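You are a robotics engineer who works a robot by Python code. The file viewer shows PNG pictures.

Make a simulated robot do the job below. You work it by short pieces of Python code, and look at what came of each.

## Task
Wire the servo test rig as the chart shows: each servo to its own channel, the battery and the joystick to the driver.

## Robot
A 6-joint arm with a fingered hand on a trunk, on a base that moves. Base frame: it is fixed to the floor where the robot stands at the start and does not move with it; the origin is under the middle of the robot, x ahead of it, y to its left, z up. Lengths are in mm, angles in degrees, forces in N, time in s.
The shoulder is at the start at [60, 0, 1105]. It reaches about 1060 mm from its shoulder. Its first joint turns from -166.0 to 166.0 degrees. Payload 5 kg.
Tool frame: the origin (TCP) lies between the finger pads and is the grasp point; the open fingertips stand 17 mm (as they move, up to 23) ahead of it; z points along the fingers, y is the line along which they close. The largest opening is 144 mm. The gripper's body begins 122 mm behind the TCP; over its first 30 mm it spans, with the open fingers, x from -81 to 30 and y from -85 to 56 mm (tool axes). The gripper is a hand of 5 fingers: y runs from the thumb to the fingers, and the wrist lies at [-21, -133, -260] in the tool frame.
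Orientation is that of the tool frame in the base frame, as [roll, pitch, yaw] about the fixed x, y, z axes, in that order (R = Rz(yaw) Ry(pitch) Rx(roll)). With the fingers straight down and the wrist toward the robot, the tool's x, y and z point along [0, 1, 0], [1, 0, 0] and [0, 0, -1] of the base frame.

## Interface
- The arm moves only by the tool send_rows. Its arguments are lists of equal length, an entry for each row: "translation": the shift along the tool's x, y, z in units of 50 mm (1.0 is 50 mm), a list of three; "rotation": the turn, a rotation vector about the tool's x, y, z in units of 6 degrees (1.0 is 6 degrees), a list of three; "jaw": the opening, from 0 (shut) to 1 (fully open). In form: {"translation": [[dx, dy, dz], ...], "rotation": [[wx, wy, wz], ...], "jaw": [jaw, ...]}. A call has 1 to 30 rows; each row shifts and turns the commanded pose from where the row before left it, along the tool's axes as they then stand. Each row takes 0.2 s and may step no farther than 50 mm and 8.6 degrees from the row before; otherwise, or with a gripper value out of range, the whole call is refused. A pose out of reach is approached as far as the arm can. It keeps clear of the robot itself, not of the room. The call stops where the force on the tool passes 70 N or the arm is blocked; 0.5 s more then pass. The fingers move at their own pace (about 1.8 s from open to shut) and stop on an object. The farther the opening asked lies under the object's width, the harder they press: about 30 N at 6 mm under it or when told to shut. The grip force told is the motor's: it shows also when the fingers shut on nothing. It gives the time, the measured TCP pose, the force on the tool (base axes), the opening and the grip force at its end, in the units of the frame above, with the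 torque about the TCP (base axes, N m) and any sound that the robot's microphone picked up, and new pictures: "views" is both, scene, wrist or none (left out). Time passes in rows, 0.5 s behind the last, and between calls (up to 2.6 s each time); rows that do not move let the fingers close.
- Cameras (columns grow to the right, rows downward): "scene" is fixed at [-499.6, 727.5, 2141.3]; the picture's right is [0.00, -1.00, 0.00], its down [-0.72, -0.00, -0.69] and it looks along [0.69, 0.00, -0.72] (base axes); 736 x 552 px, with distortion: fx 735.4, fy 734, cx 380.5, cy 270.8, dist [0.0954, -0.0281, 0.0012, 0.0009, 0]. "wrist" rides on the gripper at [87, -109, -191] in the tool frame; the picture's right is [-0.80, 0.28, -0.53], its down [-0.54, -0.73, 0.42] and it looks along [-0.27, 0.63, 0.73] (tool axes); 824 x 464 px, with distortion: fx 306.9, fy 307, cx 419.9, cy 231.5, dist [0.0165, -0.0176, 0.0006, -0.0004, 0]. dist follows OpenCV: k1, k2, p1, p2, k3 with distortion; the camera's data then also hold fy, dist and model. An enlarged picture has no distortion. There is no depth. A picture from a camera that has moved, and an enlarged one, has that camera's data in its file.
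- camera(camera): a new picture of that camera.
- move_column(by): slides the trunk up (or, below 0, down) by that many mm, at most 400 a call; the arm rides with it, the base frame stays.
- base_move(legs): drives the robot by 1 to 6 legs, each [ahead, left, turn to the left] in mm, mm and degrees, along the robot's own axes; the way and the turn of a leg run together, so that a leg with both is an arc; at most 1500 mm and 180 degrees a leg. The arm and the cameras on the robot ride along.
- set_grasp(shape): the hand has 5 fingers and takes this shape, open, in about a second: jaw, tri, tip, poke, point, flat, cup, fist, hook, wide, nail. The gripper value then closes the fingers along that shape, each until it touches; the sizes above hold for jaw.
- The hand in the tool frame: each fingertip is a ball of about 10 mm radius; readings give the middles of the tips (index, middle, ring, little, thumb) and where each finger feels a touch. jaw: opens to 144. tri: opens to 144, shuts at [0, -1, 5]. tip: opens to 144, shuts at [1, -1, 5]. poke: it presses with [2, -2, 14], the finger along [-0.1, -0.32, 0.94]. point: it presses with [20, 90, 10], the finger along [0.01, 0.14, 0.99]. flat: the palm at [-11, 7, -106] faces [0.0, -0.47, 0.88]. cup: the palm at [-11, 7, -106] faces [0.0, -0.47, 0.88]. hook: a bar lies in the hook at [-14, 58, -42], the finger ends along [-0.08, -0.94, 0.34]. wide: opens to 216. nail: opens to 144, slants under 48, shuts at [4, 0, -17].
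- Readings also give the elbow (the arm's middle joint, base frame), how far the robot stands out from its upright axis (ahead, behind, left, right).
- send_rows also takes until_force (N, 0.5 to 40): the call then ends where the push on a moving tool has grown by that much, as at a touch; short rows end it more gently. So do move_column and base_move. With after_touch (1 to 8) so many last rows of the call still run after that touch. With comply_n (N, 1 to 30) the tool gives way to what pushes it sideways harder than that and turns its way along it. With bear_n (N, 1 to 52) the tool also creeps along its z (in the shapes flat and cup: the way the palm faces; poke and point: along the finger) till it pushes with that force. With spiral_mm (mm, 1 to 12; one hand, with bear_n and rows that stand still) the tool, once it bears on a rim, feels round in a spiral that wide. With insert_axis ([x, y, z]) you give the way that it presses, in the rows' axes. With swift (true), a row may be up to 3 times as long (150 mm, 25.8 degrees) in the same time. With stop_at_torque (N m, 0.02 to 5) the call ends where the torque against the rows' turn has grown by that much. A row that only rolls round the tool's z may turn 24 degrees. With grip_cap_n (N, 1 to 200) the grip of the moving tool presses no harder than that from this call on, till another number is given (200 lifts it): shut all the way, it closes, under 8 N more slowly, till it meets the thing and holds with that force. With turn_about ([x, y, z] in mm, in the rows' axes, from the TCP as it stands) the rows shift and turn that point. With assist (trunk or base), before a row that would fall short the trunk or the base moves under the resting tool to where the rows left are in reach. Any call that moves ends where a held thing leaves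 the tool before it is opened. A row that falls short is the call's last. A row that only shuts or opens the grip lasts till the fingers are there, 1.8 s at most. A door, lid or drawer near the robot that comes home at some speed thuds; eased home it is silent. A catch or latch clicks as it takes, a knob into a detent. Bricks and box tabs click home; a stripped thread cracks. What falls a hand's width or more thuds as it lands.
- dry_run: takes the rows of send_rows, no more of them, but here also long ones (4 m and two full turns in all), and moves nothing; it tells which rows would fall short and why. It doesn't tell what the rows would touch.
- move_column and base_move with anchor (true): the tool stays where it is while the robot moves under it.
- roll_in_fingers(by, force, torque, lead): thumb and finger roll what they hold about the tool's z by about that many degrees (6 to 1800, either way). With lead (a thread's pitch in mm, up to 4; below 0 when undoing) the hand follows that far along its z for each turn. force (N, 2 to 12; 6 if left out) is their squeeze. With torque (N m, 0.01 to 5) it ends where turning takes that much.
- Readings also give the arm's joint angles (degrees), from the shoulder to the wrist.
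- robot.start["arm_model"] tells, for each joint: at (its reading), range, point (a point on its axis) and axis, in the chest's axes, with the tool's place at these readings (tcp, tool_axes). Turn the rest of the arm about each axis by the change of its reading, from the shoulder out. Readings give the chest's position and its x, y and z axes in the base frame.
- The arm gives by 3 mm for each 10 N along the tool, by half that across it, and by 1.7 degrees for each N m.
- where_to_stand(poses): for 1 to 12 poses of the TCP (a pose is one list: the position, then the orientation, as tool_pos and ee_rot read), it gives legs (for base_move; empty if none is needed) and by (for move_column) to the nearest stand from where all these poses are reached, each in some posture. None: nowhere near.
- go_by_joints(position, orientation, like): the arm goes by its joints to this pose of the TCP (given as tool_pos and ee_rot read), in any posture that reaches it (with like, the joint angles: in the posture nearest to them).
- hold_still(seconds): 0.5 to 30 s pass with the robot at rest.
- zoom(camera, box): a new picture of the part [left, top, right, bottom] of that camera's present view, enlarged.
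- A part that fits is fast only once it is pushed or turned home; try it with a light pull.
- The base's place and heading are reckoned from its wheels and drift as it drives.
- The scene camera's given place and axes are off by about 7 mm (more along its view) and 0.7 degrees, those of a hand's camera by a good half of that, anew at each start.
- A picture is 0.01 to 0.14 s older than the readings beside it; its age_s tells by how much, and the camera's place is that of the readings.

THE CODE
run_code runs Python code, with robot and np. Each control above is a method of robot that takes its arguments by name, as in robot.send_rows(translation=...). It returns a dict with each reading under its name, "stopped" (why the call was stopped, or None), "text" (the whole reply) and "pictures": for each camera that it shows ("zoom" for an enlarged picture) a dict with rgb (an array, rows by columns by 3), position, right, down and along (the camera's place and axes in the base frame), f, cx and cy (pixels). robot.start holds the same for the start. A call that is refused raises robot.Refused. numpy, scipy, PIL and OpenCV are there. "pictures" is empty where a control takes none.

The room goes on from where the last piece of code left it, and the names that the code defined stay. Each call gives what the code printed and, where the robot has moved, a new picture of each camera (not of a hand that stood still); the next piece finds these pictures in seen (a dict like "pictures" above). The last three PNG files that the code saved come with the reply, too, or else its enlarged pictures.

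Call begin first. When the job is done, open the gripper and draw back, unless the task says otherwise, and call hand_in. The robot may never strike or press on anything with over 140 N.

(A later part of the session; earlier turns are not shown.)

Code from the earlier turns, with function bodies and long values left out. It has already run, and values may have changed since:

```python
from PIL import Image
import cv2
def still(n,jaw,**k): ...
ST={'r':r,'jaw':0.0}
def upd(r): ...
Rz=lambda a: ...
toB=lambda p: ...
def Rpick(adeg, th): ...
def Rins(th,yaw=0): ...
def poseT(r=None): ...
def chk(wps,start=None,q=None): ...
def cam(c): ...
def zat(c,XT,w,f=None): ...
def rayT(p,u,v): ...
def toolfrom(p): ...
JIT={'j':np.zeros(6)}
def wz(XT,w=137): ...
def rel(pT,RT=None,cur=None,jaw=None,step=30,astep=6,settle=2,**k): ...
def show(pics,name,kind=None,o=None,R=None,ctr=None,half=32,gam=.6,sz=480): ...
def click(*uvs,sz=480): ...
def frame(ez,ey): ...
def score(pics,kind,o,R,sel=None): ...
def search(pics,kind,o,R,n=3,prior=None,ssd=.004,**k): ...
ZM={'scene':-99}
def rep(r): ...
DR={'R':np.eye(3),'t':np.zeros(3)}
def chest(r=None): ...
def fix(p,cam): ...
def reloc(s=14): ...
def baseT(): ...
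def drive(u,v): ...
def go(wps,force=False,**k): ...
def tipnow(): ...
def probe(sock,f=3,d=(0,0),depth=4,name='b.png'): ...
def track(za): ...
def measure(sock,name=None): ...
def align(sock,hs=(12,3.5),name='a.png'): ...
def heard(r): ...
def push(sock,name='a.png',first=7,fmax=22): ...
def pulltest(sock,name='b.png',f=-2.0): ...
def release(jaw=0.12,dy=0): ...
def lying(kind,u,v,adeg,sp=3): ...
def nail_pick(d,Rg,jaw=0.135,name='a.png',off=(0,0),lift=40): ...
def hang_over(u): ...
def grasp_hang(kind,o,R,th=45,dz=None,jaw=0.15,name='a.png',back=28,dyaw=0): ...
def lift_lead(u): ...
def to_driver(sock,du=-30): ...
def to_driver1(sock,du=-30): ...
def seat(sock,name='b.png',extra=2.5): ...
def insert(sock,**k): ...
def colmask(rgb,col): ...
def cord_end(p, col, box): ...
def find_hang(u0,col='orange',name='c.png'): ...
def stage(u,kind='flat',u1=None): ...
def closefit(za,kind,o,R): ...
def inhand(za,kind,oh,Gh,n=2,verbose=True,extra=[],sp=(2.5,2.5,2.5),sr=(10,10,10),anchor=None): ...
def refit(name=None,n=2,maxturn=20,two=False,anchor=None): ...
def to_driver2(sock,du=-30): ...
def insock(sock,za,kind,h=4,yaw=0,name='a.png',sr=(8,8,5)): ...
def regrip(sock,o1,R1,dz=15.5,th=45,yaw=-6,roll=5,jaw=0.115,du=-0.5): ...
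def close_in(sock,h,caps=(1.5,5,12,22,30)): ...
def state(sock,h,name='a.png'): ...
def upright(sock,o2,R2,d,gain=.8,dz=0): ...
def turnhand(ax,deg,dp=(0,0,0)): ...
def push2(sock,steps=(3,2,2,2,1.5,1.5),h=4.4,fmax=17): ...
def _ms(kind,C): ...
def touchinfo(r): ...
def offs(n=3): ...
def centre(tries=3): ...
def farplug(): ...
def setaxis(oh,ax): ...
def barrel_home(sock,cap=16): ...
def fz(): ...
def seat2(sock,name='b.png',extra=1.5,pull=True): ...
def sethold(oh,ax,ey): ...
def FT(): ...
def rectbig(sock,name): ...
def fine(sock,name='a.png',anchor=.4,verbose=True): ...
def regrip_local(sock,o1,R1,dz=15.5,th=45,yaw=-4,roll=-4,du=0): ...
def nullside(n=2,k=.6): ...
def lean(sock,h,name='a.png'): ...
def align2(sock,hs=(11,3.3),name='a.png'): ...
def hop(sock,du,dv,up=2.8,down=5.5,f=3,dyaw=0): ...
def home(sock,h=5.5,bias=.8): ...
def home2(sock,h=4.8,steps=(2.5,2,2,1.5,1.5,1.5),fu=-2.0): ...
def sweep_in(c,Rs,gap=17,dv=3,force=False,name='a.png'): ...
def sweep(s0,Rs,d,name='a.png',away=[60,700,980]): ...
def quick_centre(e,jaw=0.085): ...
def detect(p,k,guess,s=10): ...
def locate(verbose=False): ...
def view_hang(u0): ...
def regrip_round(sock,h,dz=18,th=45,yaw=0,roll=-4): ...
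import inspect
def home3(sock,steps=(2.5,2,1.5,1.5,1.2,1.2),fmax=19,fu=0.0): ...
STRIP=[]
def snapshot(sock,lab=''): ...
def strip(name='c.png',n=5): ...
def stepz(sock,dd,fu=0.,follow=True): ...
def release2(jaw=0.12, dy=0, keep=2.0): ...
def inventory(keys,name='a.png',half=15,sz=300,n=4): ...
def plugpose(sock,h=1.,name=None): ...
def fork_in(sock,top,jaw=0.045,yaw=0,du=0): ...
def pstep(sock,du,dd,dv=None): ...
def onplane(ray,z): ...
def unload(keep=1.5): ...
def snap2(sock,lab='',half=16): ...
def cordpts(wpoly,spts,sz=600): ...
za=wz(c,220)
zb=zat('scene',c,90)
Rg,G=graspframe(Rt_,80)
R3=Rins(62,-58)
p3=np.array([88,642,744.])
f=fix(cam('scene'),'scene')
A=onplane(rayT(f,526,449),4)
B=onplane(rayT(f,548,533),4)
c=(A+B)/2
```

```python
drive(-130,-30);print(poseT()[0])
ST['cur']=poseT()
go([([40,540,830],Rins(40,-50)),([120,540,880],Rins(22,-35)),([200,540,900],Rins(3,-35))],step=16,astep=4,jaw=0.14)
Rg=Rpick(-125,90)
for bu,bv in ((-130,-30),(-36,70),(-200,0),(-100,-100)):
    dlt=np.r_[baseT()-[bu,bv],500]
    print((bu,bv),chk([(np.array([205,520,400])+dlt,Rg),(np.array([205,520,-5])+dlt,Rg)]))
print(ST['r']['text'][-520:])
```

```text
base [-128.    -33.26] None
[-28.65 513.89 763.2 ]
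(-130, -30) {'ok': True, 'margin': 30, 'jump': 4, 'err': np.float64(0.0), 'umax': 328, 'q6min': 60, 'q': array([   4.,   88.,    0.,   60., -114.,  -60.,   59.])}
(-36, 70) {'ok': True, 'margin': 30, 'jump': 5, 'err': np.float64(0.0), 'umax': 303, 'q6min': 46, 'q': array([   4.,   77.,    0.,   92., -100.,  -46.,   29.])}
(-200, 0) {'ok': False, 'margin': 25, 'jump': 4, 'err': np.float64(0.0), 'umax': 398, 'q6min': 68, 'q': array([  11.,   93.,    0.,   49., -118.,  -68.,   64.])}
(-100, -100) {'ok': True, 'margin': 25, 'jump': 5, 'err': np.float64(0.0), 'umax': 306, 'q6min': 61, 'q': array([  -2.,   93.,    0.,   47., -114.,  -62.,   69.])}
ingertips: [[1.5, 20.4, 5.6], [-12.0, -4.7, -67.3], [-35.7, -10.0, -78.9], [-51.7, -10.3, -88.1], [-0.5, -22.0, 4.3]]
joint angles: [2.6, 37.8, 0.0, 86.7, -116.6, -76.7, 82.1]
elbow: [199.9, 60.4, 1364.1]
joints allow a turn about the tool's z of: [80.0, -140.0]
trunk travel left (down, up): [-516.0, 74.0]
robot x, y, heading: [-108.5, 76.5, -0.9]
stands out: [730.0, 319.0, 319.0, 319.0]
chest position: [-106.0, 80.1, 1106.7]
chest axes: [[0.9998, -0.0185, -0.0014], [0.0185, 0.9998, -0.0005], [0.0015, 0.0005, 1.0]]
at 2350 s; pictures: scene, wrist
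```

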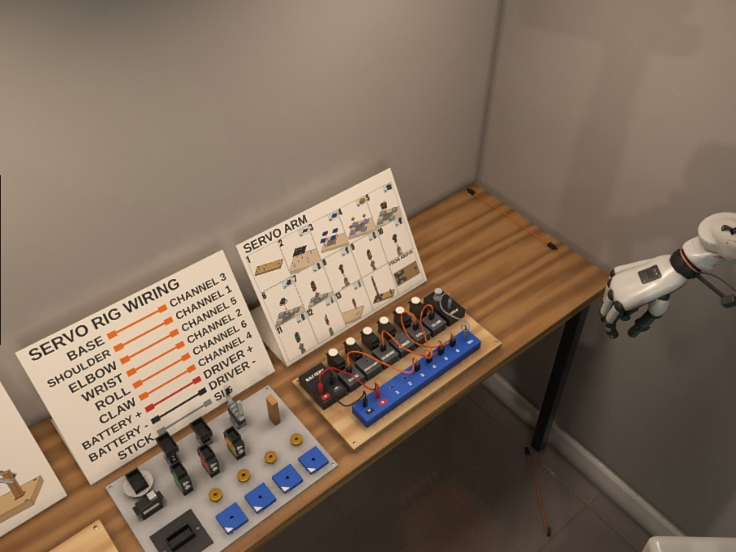

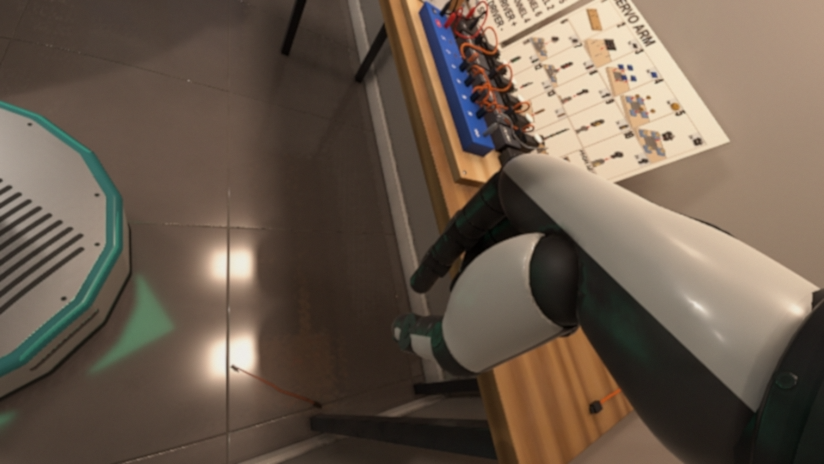

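```python
reloc()
upd(robot.set_grasp(shape='nail'));upd(still(2,0.135));ST['jaw']=0.135
for by in (-250,-250):
    r=upd(robot.move_column(by=by,until_force=8));ST['cur']=None;print(r['stopped'],poseT()[0],r['elbow'])
    if r['stopped']: raise RuntimeError('stopped')
go([([195,520,120],Rpick(-125,90))],step=25,astep=4);upd(robot.hold_still(seconds=.5));JIT['j']=np.zeros(6)
c=np.array([190,520,5.]);za=wz(c,200);zb=zat('scene',c,60);show([za,zb],'a.png',ctr=c,half=55,sz=560)
```

```text
14 offset [ 1.31 -4.01] sd [0.36 0.25]
reloc [ 1.13  0.77 -0.07] inliers 13 of 14
None [199.73 539.93 650.2 ] [202.0, 64.6, 1110.8]
None [200.06 539.54 401.  ] [199.1, 63.6, 864.1]
at 2391 s; pictures: scene, wrist, a.png
```

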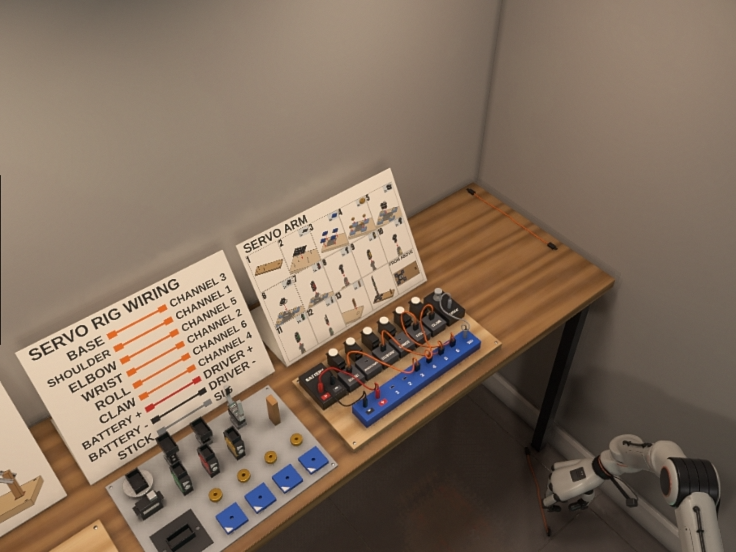

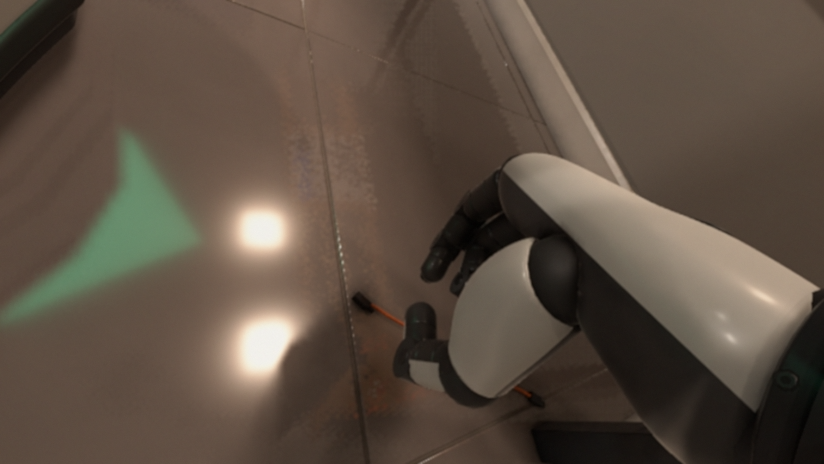

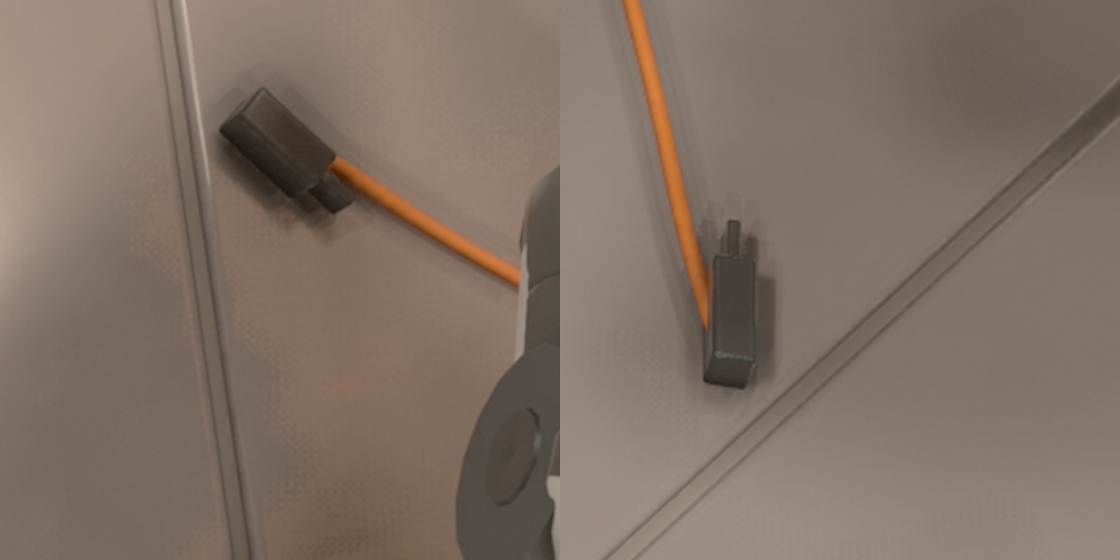

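```python
b,e2=click((341,203),(734,227),sz=560);a,e=click((241,113),(729,372),sz=560);print(a,e,b,e2,np.linalg.norm(a-b))
ax=b-a;ax[2]=0;ax/=np.linalg.norm(ax);R0=frame(ax,[0,0,1]);ZM['held']=False
o,R,s=search([za,zb],'flat',b-8.1*ax,R0,sp=(2,2,2),sr=(3,5,4),n=2)
print(o,R,s,[score([z],'flat',o,R) for z in (za,zb)]);show([za,zb],'b.png','flat',o,R,half=28,sz=400)
```

```text
[159.17 518.69   7.29] [2.08, 2.08] [179.15 535.51   9.34] [2.69, 2.69] 26.19793642536929
[171.81 532.13  12.51] [[-0.64  0.05  0.77]
 [ 0.77  0.05  0.64]
 [-0.    1.   -0.07]] 0.872495710849762 [0.7766714692115784, 0.9691105484962463]
at 2391 s; pictures: b.png
```

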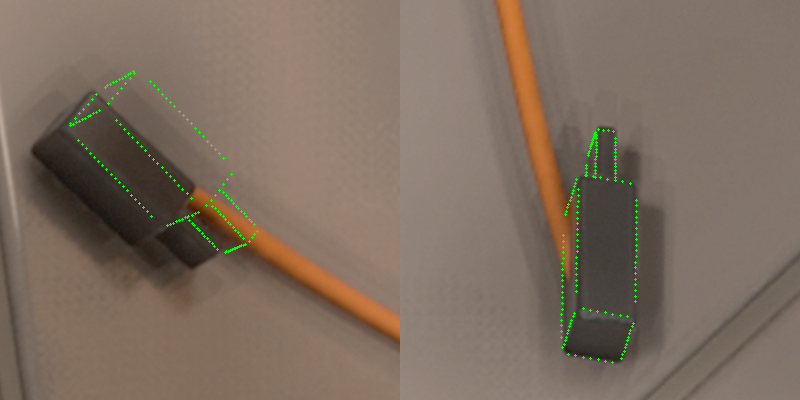

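```python
def floorfit(c,adeg,sp=3,name='b.png',h=5.95):
    JIT['j']=np.zeros(6);a=np.array([np.cos(np.radians(adeg)),np.sin(np.radians(adeg)),0]);R=frame(a,[0,0,1]);o=np.r_[c[:2],h]+a*9.75
    z=wz(o,137);ZM['held']=False
    pr=lambda oo,Rr:np.r_[(oo[2]-h)/.05,Rr[2,2]/.003,Rr[2,0]/.003,(oo-o)/8]
    pen=lambda os,Rs:((os[:,2]-h)/.3)**2
    o,R,s=search([z],'flat',o,R,n=2,sp=(sp,sp,.2),sr=(.3,6,.3),prior=pr,pen=pen,ctr=-9.75,N=1500)
    c=o-R[:,2]*9.75;ad=np.degrees(np.arctan2(R[1,2],R[0,2]));print('centre',c,'dir %.1f score %.2f scale %.3f'%(ad,s,ST['S']))
    show([z],name,'flat',o,R,half=28,sz=400);ST['cur']=toolfrom(z);return c,ad
ST['maps']=[];show([za,zb],'a.png',ctr=np.array([190,520,5.]),half=55,sz=560)
a=onplane(click((241,113),sz=560),5.95);b=onplane(click((341,203),sz=560),5.95);print(a,b)
c,ad=floorfit(a+(b-a)*9.75/27.6,np.degrees(np.arctan2(*(b-a)[[1,0]])),name='c.png')
Rg=Rpick(ad-180,90);pg=np.r_[c[:2],12.5]-Rg@np.array([2.5,-0.3,-17.0])
go([(pg+[0,0,45],Rg)],step=12,astep=3,jaw=0.125);upd(robot.hold_still(seconds=.5))
c,ad=floorfit(c,ad,sp=2)
```

```text
[158.4  517.11   5.95] [177.74 534.41   5.95]
centre [164.8  523.44   5.95] dir 40.6 score 0.94 scale 1.007
centre [164.58 524.97   5.95] dir 35.8 score 0.79 scale 1.007
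at 2393 s; pictures: scene, wrist, a.png, c.png, b.png
```

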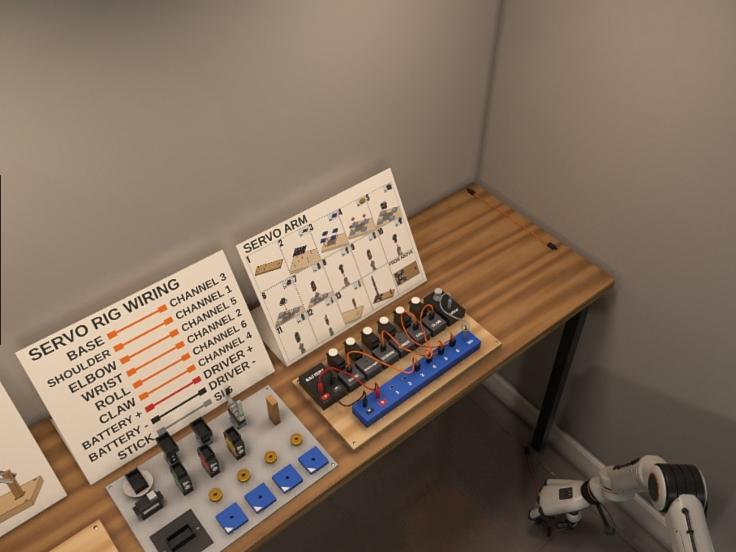

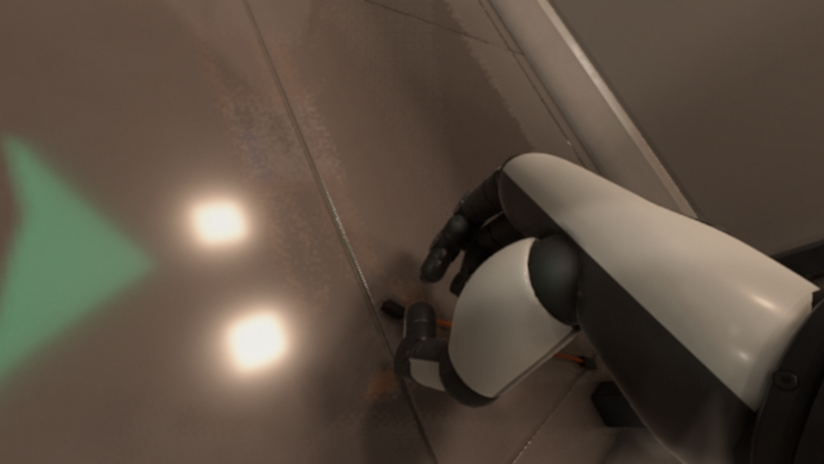

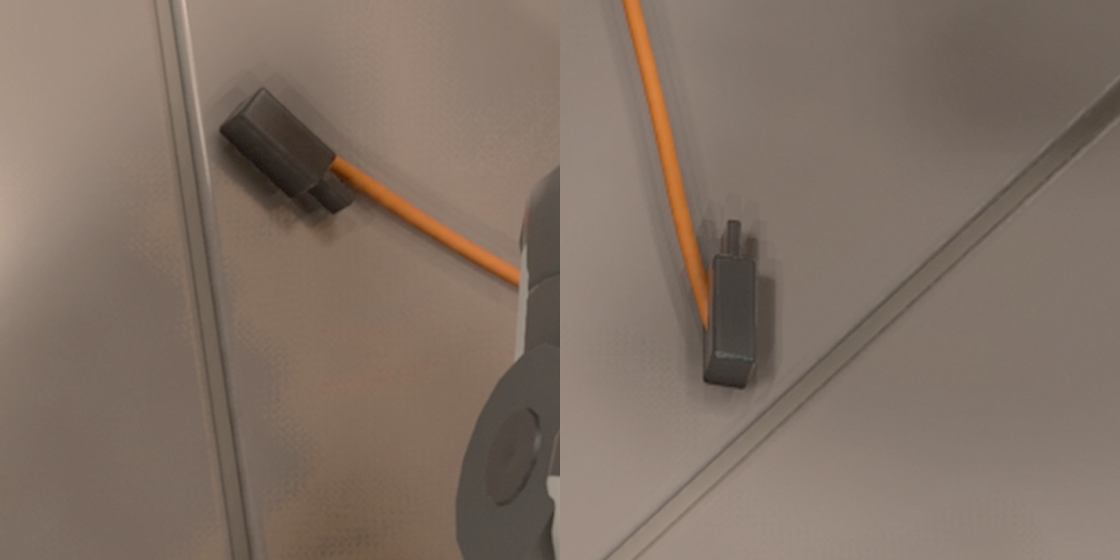

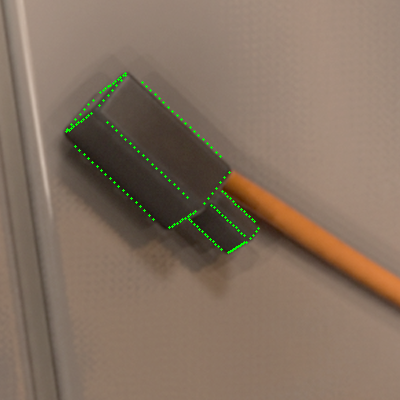

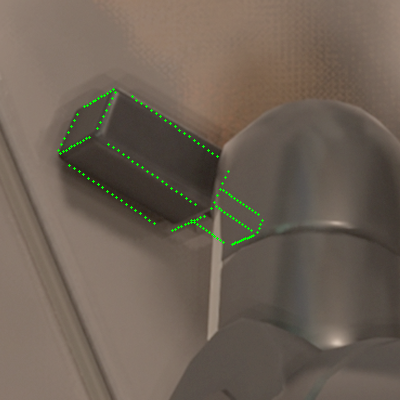

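```python
ad=39;c=np.array([164.7,524.4,5.95]);av=np.array([np.cos(np.radians(ad)),np.sin(np.radians(ad)),0])
Rg=Rpick(ad-180,90);pg=np.r_[(c-1.5*av)[:2],12.5]-Rg@np.array([2.5,-0.3,-17.0])
go([(pg+[0,0,16],Rg)],step=6,jaw=0.135,until_force=3)
r=rel(pg+[0,0,-7],Rg,step=1.5,settle=0,until_force=3.0);rep(r);p,R=poseT();print(p,pg)
show([wz(c,137)],'b.png',ctr=c,half=35,sz=400)
if p[2]>pg[2]+5 or not r['stopped']: raise RuntimeError('check height')
ST['jaw']=0;r=upd(still(6,0,grip_cap_n=5,bear_n=3));rep(r);ST['cur']=None
p,R=poseT();r=rel(p+[0,0,40],R,step=6,until_force=4);rep(r)
p,R=poseT();show([wz(p+R@[0,0,-9],137)],'a.png',ctr=p+R@[0,0,-9],half=35,sz=400)
```

```text
STOP stopped in row 15: the force on the tool changed by as much as was asked; the commanded pose now lies on the row's line, as far along as the tool got
{'contact_force': [-0.6, 0.2, 1.8], 'touch': [[8.6, 14.6, -4.6], None, None, None, None], 'width': 19.5, 'gripper_force': 0.2} [] stopped in row 15: the force on the tool changed by as much as was asked; the commanded pose now lies on the row's line, as far along as the tool got
[165.34 525.95  -5.4 ] [165.29 525.26  -4.5 ]
{'contact_force': [-0.5, 0.7, 3.2], 'touch': [[5.5, 4.4, -13.3], None, None, None, [3.3, -5.1, -17.7]], 'width': 4.0, 'gripper_force': 5.2} [] None
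{'contact_force': [-0.5, -0.1, -0.1], 'touch': [[4.8, 3.1, -16.8], None, None, None, [4.1, -4.5, -17.3]], 'width': 3.5, 'gripper_force': 4.8} [] None
at 2403 s; pictures: scene, wrist, b.png, a.png
```

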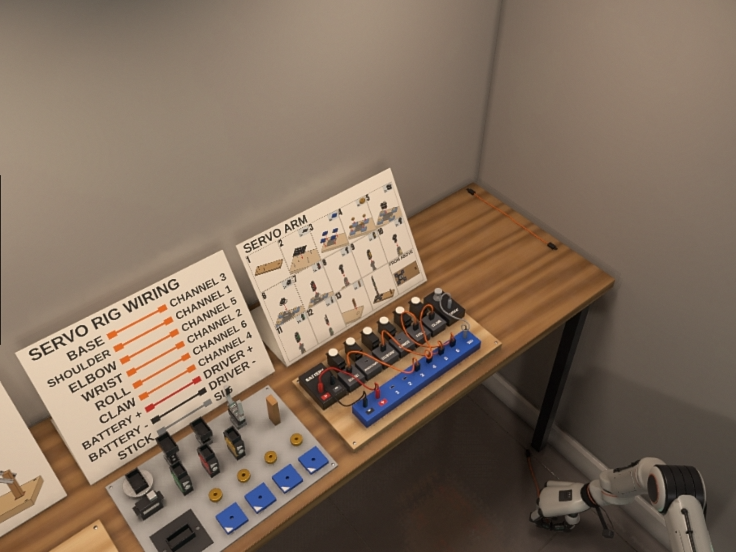

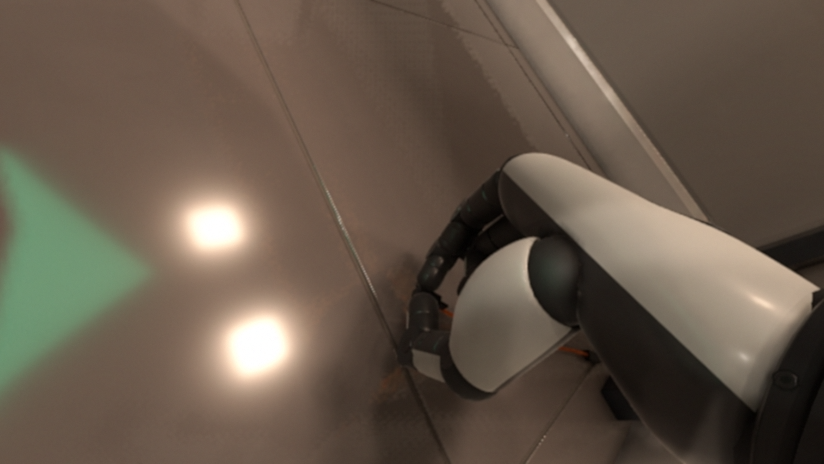

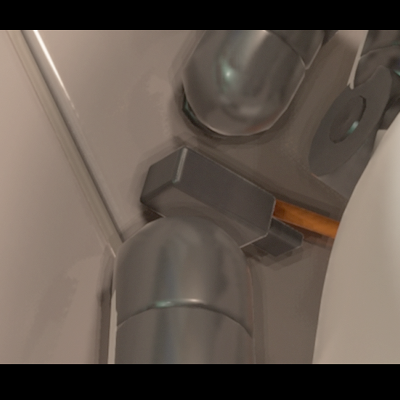

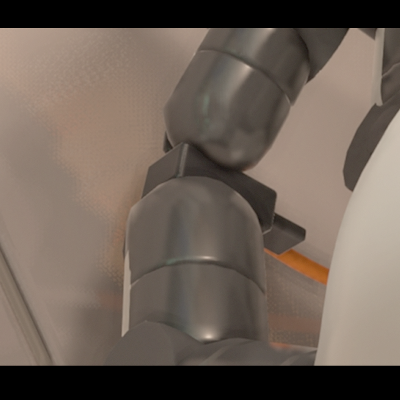

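```python
upd(still(2,0,grip_cap_n=8));rep(ST['r']);ST['cur']=poseT();p,R=ST['cur']
go([([185,545,140],R),([200,555,290],Rpick(-130,90)),([195,545,400],Rpick(-125,90))],step=12,astep=3,settle=0);upd(still(4,0));rep(ST['r'])
p,R=poseT();c=p+R@[0,0,-9];show([wz(c,137),zat('scene',c-[0,0,30],60)],'a.png',ctr=c,half=45,sz=450)
show([zat('scene',c-[0,0,130],140)],'b.png',ctr=c-[0,0,130],half=170,sz=500)
```

```text
{'contact_force': [0.1, 0.2, -0.1], 'touch': [[4.2, 2.9, -16.7], None, None, None, [4.0, -4.2, -17.0]], 'width': 3.3, 'gripper_force': 8.0} [] None
{'contact_force': [-0.1, 0.2, -0.2], 'touch': [[4.2, 2.6, -15.6], None, None, None, [3.9, -4.5, -16.9]], 'width': 2.8, 'gripper_force': 7.9} [] None
at 2415 s; pictures: scene, wrist, a.png, b.png
```

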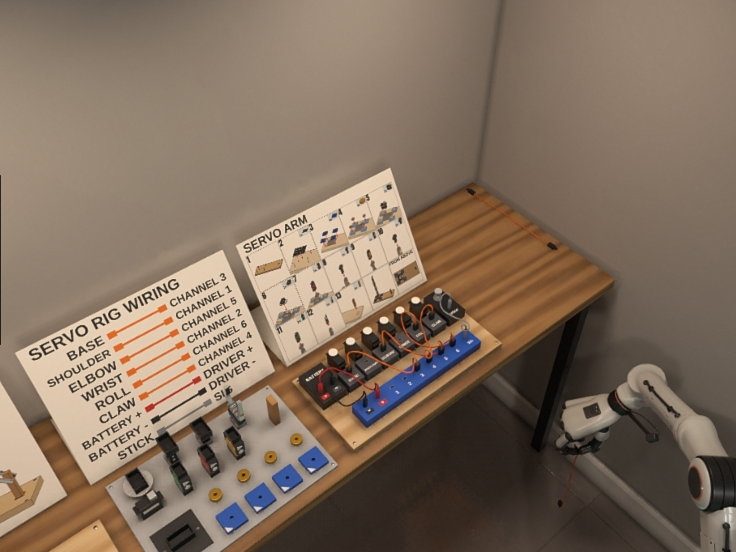

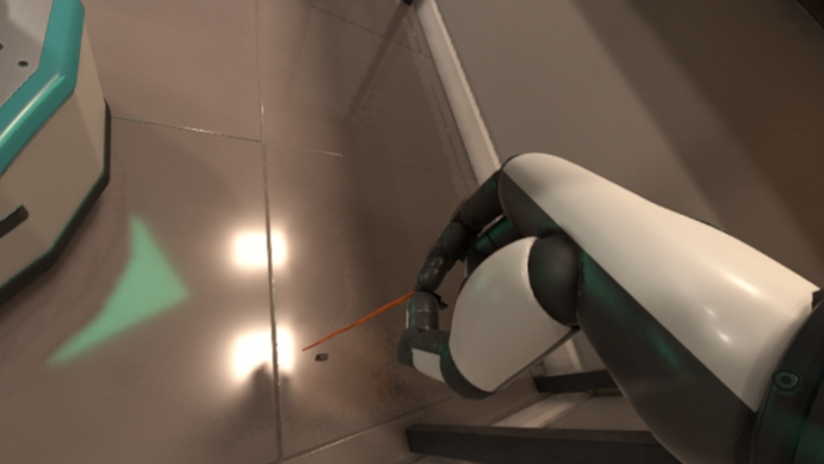

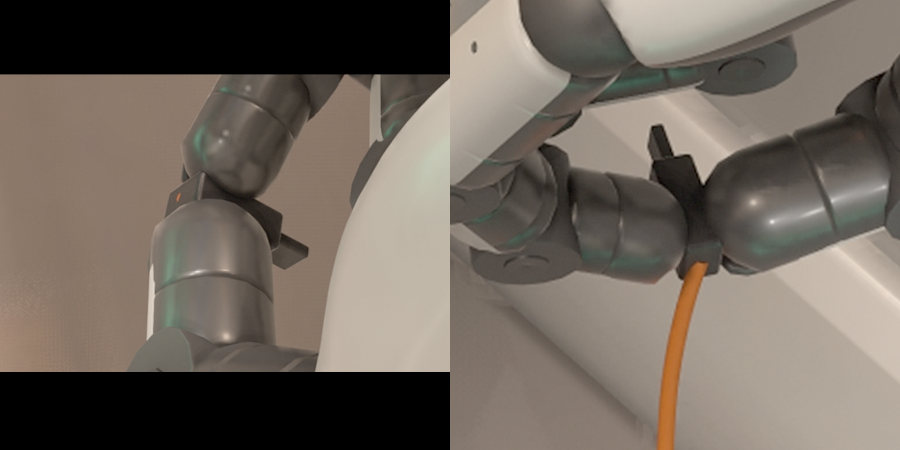

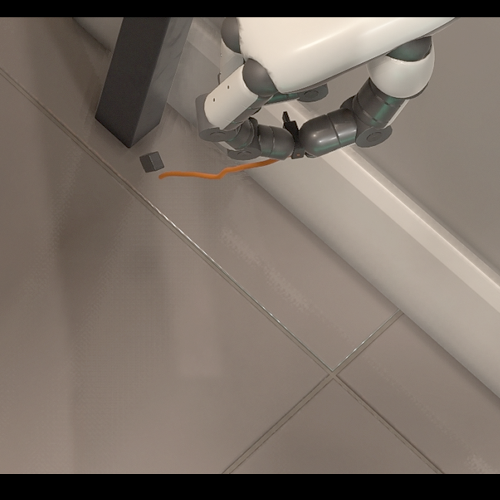

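```python
STRIP.clear()
for i in range(6):
    r=upd(robot.hold_still(seconds=0.5 if i<3 else 2))
    cc=c-[0,0,130];show([zat('scene',cc,170)],'c.png',ctr=cc,half=210,sz=400);im=np.array(Image.open('c.png')).copy();cv2.putText(im,'%.1f'%r['time_s'],(4,18),cv2.FONT_HERSHEY_SIMPLEX,.55,(255,255,0),1);STRIP.append(im)
    print(r['time_s'],r['mean force'],r['touch'],heard(r))
strip(n=3)
```

```text
2418.1 [0.06, 0.24, 0.07] [[4.1, 3.4, -16.3], None, None, None, [4.0, -5.3, -17.0]] []
2419.4 [-0.14, 0.03, -0.12] [[3.5, 2.9, -15.5], None, None, None, [3.7, -4.7, -17.0]] []
2420.7 [0.25, -0.21, -0.02] [[4.2, 2.5, -16.1], None, None, None, [4.1, -4.5, -16.8]] []
2423.4 [0.03, 0.01, -0.22] [[3.2, 3.6, -15.2], None, None, None, [4.6, -5.5, -17.1]] []
2425.4 [0.02, -0.1, -0.07] [[3.9, 3.2, -15.4], None, None, None, [4.6, -4.9, -16.7]] []
2427.4 [0.07, 0.1, -0.1] [[3.8, 3.2, -16.0], None, None, None, [4.2, -4.8, -16.9]] []
at 2427 s; pictures: scene, wrist, c.png
```

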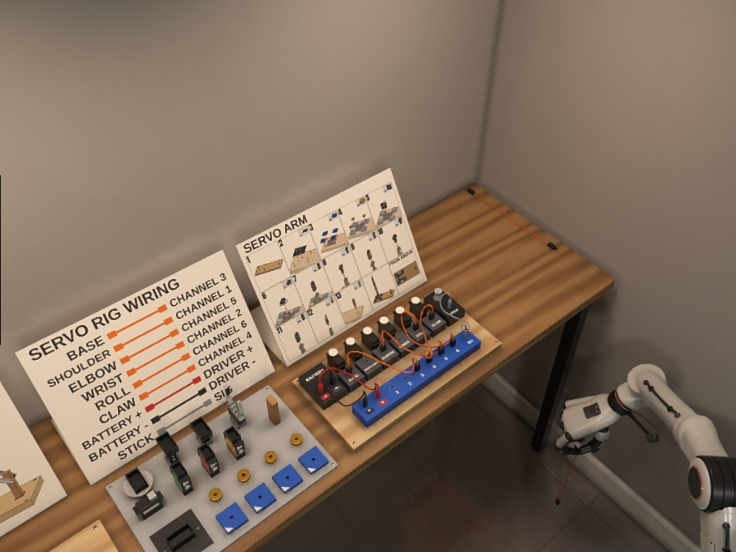

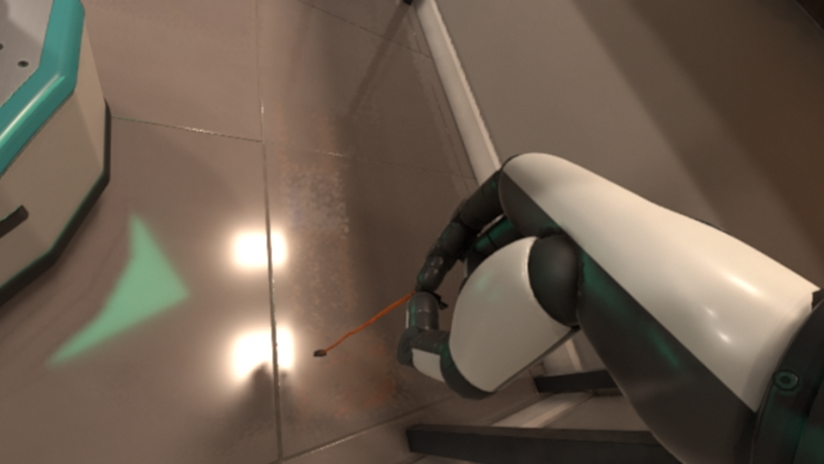

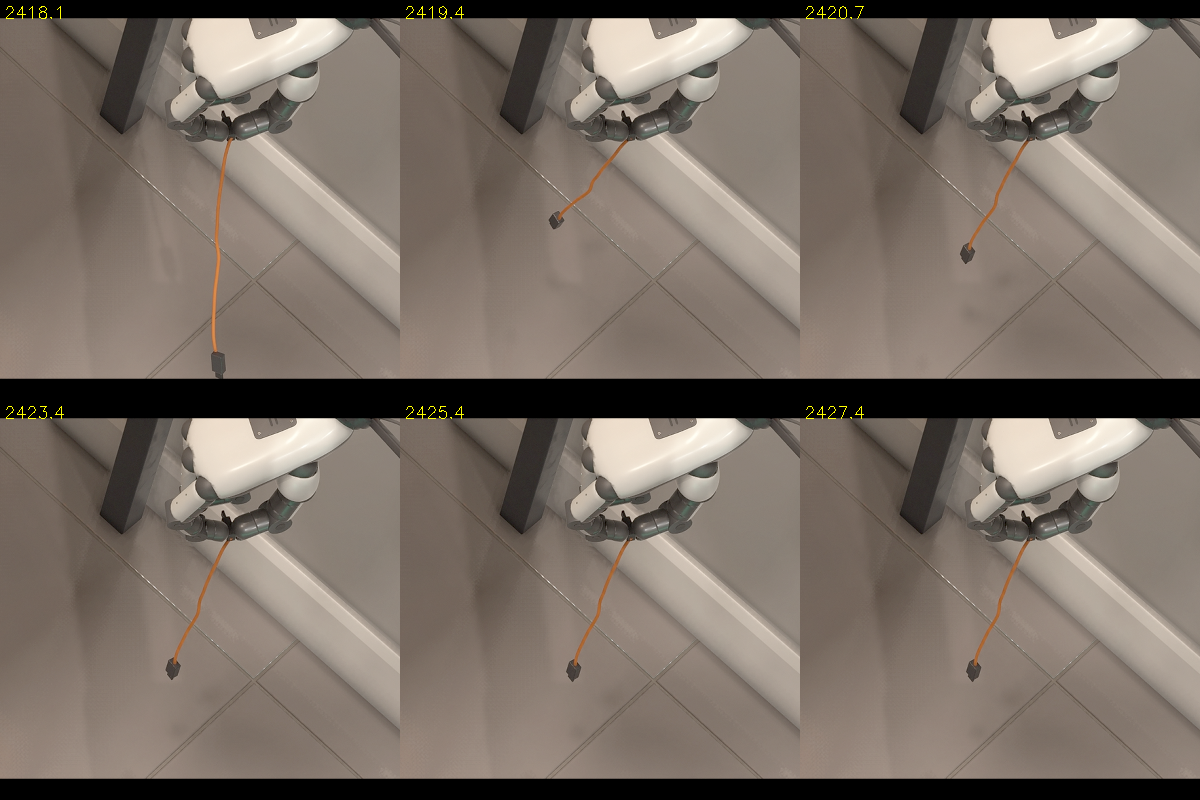

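```python
p,R=poseT();c=p+R@[0,0,-11];show([wz(c,137),zat('scene',c,50)],'a.png',ctr=c+[0,0,-8],half=30,sz=560)
cb=c+[-5,-8,-255];show([wz(cb,137),zat('scene',cb,60)],'b.png',ctr=cb,half=45,sz=500)
```

```text
at 2427 s; pictures: a.png, b.png
```

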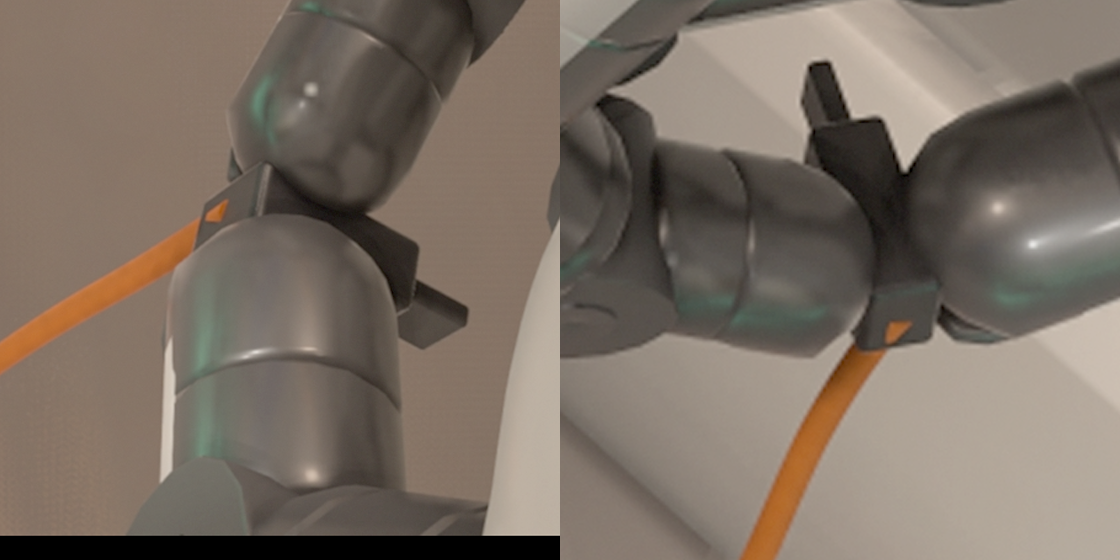

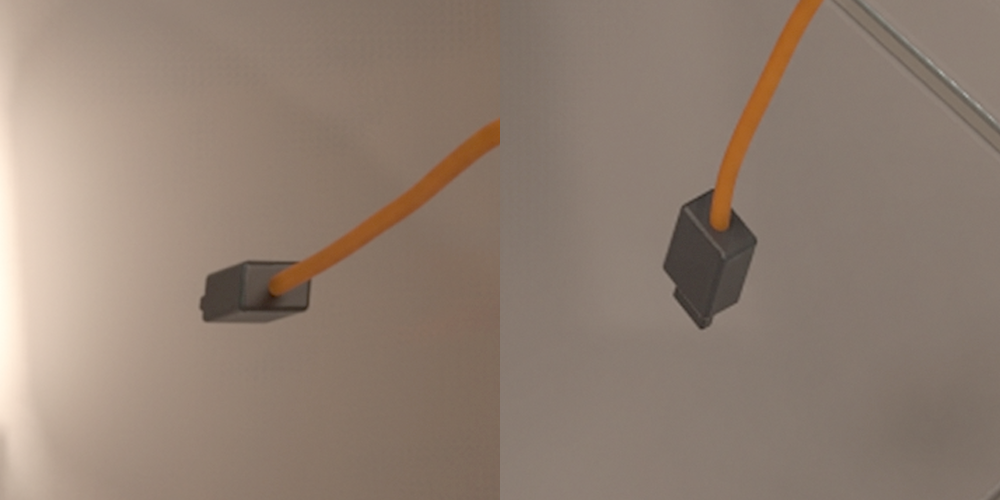

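```python
for by in (250,250):
    r=upd(robot.move_column(by=by,until_force=8));ST['cur']=None;print(r['stopped'],poseT()[0],r['touch'])
    if r['stopped']: raise RuntimeError('stopped')
ST['cur']=poseT()
wps=[([170,550,1020],Rins(15,-25)),([130,570,1140],Rins(35,-15)),([130,800,1150],Rins(55,-15))]
print(chk(wps+[([130,830,1150],Rins(90,-15)),([130,830,1150],Rins(115,-15))]))
go(wps,step=12,astep=3,settle=0);upd(still(5,0));rep(ST['r'])
p,R=poseT();c=p+R@[0,0,-11];show([wz(c,137),zat('scene',c,50)],'a.png',ctr=c+[0,0,-8],half=40,sz=500)
```

```text
None [195.43 545.62 648.6 ] [[4.4, 3.6, -16.3], None, None, None, [4.1, -5.1, -16.5]]
None [195.58 545.   898.1 ] [[4.0, 3.8, -15.7], None, None, None, [4.6, -4.8, -15.9]]
{'ok': True, 'margin': 47, 'jump': 9, 'err': np.float64(0.0001), 'umax': 308, 'q6min': 58, 'q': array([-11.,  48.,   0.,  86., -21., -95., -41.])}
{'contact_force': [0.0, 0.8, -0.3], 'touch': [[4.9, 2.6, -16.4], None, None, None, [3.7, -5.8, -15.4]], 'width': 2.3, 'gripper_force': 8.1} [] None
at 2473 s; pictures: scene, wrist, a.png
```

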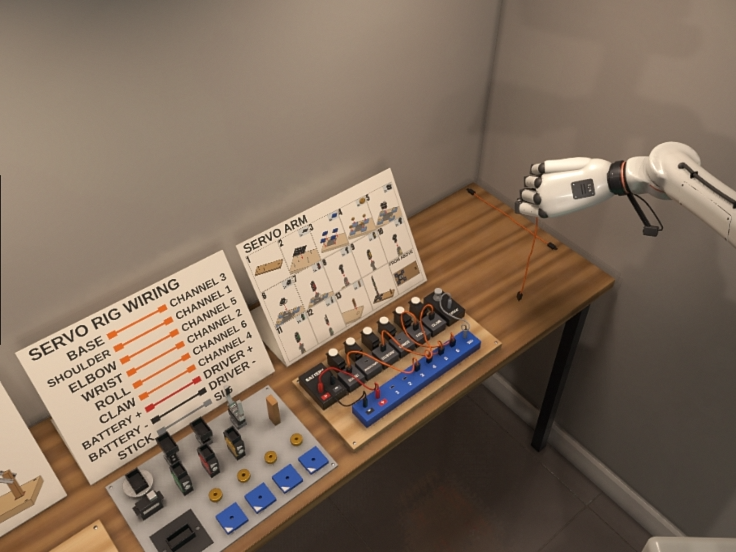

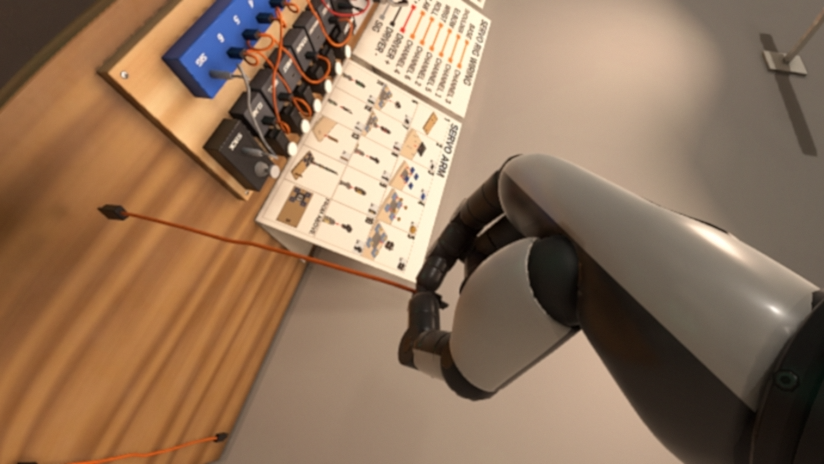

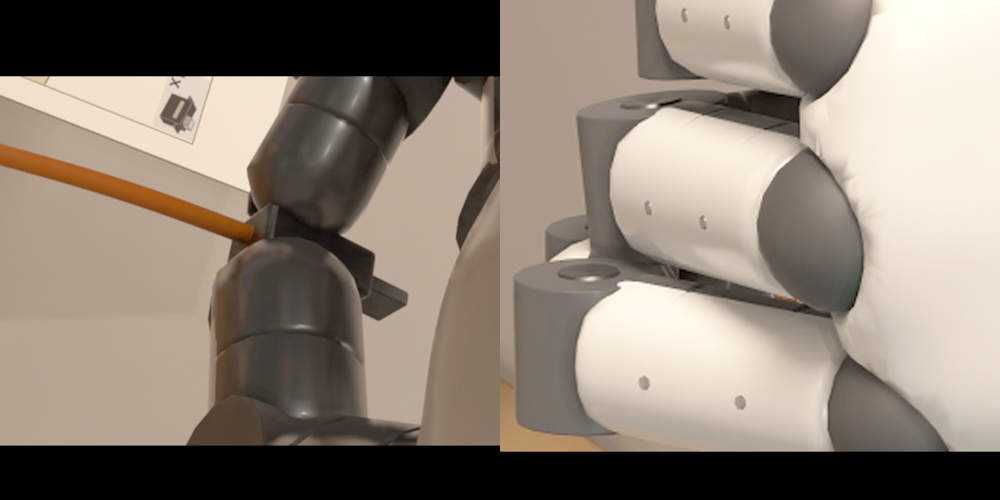

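```python
STRIP.clear()
for th in (90,105,50,10):
    go([([130,810,1150],Rins(th,-15))],step=12,astep=3,settle=0);upd(still(6,0))
    p,R=poseT();c=p+R@[0,0,-11];show([wz(c,200)],'c.png',ctr=c+[0,0,-8],half=55,sz=400);STRIP.append(np.array(Image.open('c.png')))
    print(th,ST['r']['touch'])
strip(n=2)
```

```text
90 [[4.4, 3.4, -15.7], None, None, None, [4.4, -4.9, -15.7]]
105 [[4.0, 2.6, -16.2], None, None, None, [4.3, -4.5, -15.3]]
50 [[3.9, 3.0, -16.4], None, None, None, [3.2, -5.2, -17.0]]
NOT MOVED {'ok': False, 'margin': 17, 'jump': 20, 'err': np.float64(0.3509), 'umax': 227, 'q6min': 71, 'q': array([ -14.,   59.,    0.,   19., -111., -115.,  117.])} would fall short: row 2 (row 2: the arm is stretched; short by 2.0 mm and 21.0 degrees; no clear posture reaches the last pose from here; it does with the base 200.0 mm ahead and 0.0 to the left; with assist the robot looks for a place from which the rows are in reach)
fingertips at the last pose, a
Traceback (most recent call last):
  File "code320", line 3, in <module>
    go([([130,810,1150],Rins(th,-15))],step=12,astep=3,settle=0);upd(still(6,0))
    ~~^^^^^^^^^^^^^^^^^^^^^^^^^^^^^^^^^^^^^^^^^^^^^^^^^^^^^^^^^^
  File "code61", line 5, in go
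    if not((c['ok'] and 'every row' in t) or force): print('NOT MOVED',c,t[:300]);raise RuntimeError('path check')
                                                                                  ^^^^^^^^^^^^^^^^^^^^^^^^^^^^^^^^
RuntimeError: path check
at 2487 s; pictures: scene, wrist, c.png
```

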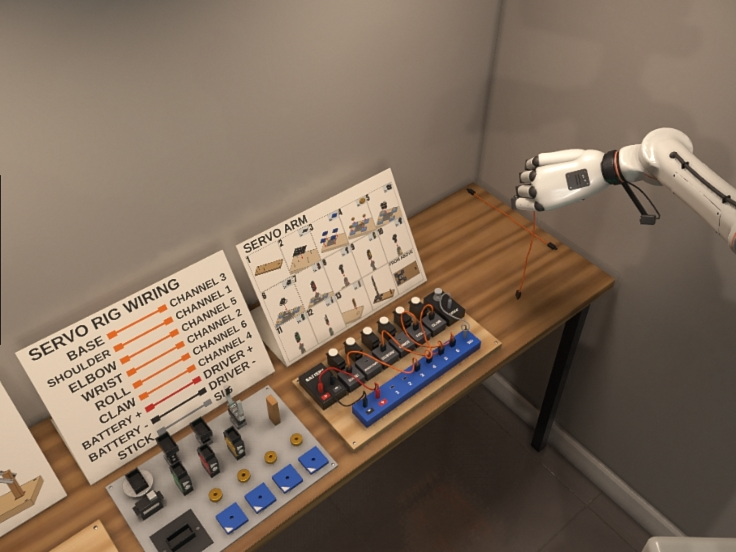

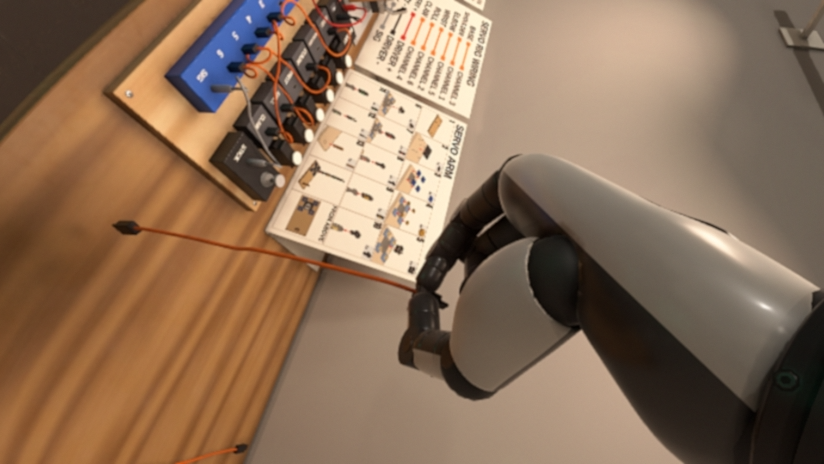

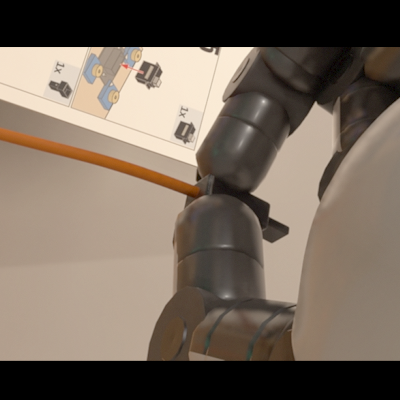

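```python
h=ST['r']['robot x, y, heading'][2];dd=Rz(-h)@DR['R'].T@toB([*(np.array([-40,130])-baseT()),0])
r=upd(robot.base_move(legs=[[float(dd[0]),float(dd[1]),0]],anchor=True));ST['cur']=None;rep(r);print(baseT(),poseT()[0])
go([([120,740,1140],Rins(25,-8))],step=12,astep=3,settle=0);upd(still(3,0));reloc()
go([([115,665,1110],Rins(8,0)),([115,665,1020],Rins(8,0))],step=8,astep=3,settle=0);upd(robot.hold_still(seconds=3));rep(ST['r'])
JIT['j']=np.zeros(6);c=np.array([115,640,775.]);za=wz(c,200);zb=zat('scene',c,90);show([za,zb],'a.png',ctr=c,half=55,sz=500)
```

```text
{'contact_force': [-0.3, -0.3, -0.5], 'touch': [[4.1, 2.9, -16.2], None, None, None, [3.5, -5.3, -15.6]], 'width': 2.4, 'gripper_force': 7.9} [] None
[-41.23 134.58] [ 133.63  809.36 1150.7 ]
18 offset [1.4  4.24] sd [0.19 0.48]
reloc [-1.78 -0.95  0.24] inliers 17 of 18
{'contact_force': [0.1, 0.2, -0.1], 'touch': [[4.2, 2.6, -15.8], None, None, None, [4.1, -5.4, -15.7]], 'width': 2.2, 'gripper_force': 8.2} [] None
at 2506 s; pictures: scene, wrist, a.png
```

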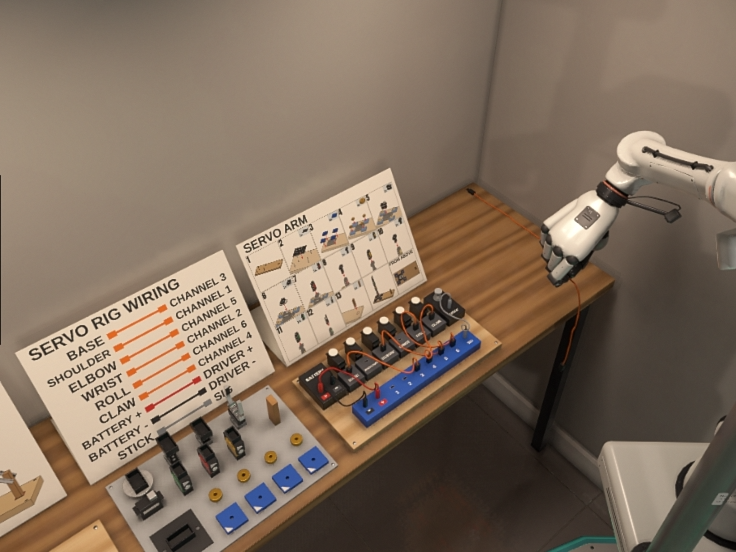

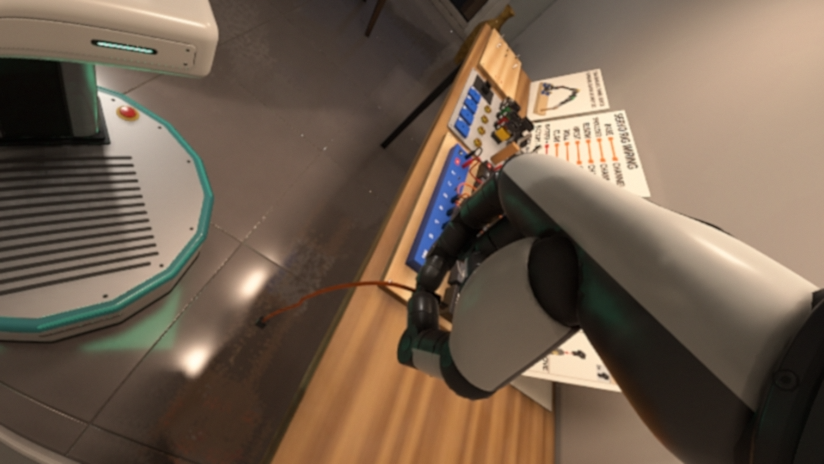

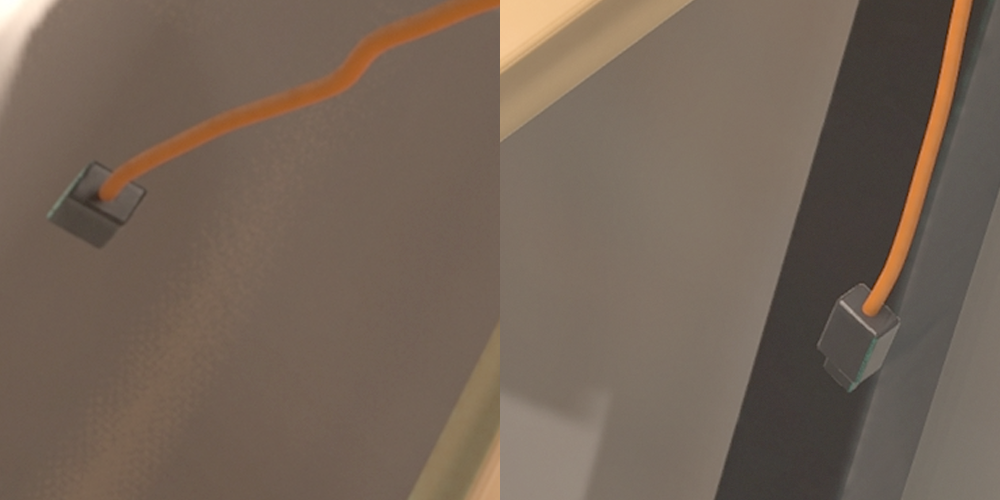

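```python
R0_=Rins(3,0)
go([([118,730,990],Rins(8)),([124,805,935],Rins(6)),([130,865,875],R0_),([132,895,835],R0_)],step=6,astep=3,settle=0,until_force=4);upd(still(5,0));rep(ST['r'])
JIT['j']=np.zeros(6);c=np.array([125,665,790.]);za=wz(c,200);zb=zat('scene',c,90);show([za,zb],'a.png',ctr=c,half=55,sz=500)
```

```text
NOT MOVED {'ok': False, 'margin': 12, 'jump': 18, 'err': np.float64(0.0224), 'umax': 264, 'q6min': 93, 'q': array([ -19.,   83.,    0.,   14., -107., -115.,  106.])} would fall short: row 4 (row 4: the arm is stretched; short by 4.0 mm and 0.0 degrees; no clear posture reaches the last pose from here; it does with the base 100.0 mm ahead and 0.0 to the left; it does with the tool turned by [9.0, -12.0, 0.0] degrees about the base axes; with assist the robot look
Traceback (most recent call last):
  File "code322", line 2, in <module>
    go([([118,730,990],Rins(8)),([124,805,935],Rins(6)),([130,865,875],R0_),([132,895,835],R0_)],step=6,astep=3,settle=0,until_force=4);upd(still(5,0));rep(ST['r'])
    ~~^^^^^^^^^^^^^^^^^^^^^^^^^^^^^^^^^^^^^^^^^^^^^^^^^^^^^^^^^^^^^^^^^^^^^^^^^^^^^^^^^^^^^^^^^^^^^^^^^^^^^^^^^^^^^^^^^^^^^^^^^^^^^^^^^
  File "code61", line 5, in go
    if not((c['ok'] and 'every row' in t) or force): print('NOT MOVED',c,t[:300]);raise RuntimeError('path check')
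                                                                                  ^^^^^^^^^^^^^^^^^^^^^^^^^^^^^^^^
RuntimeError: path check
at 2506 s; pictures: scene, wrist
```

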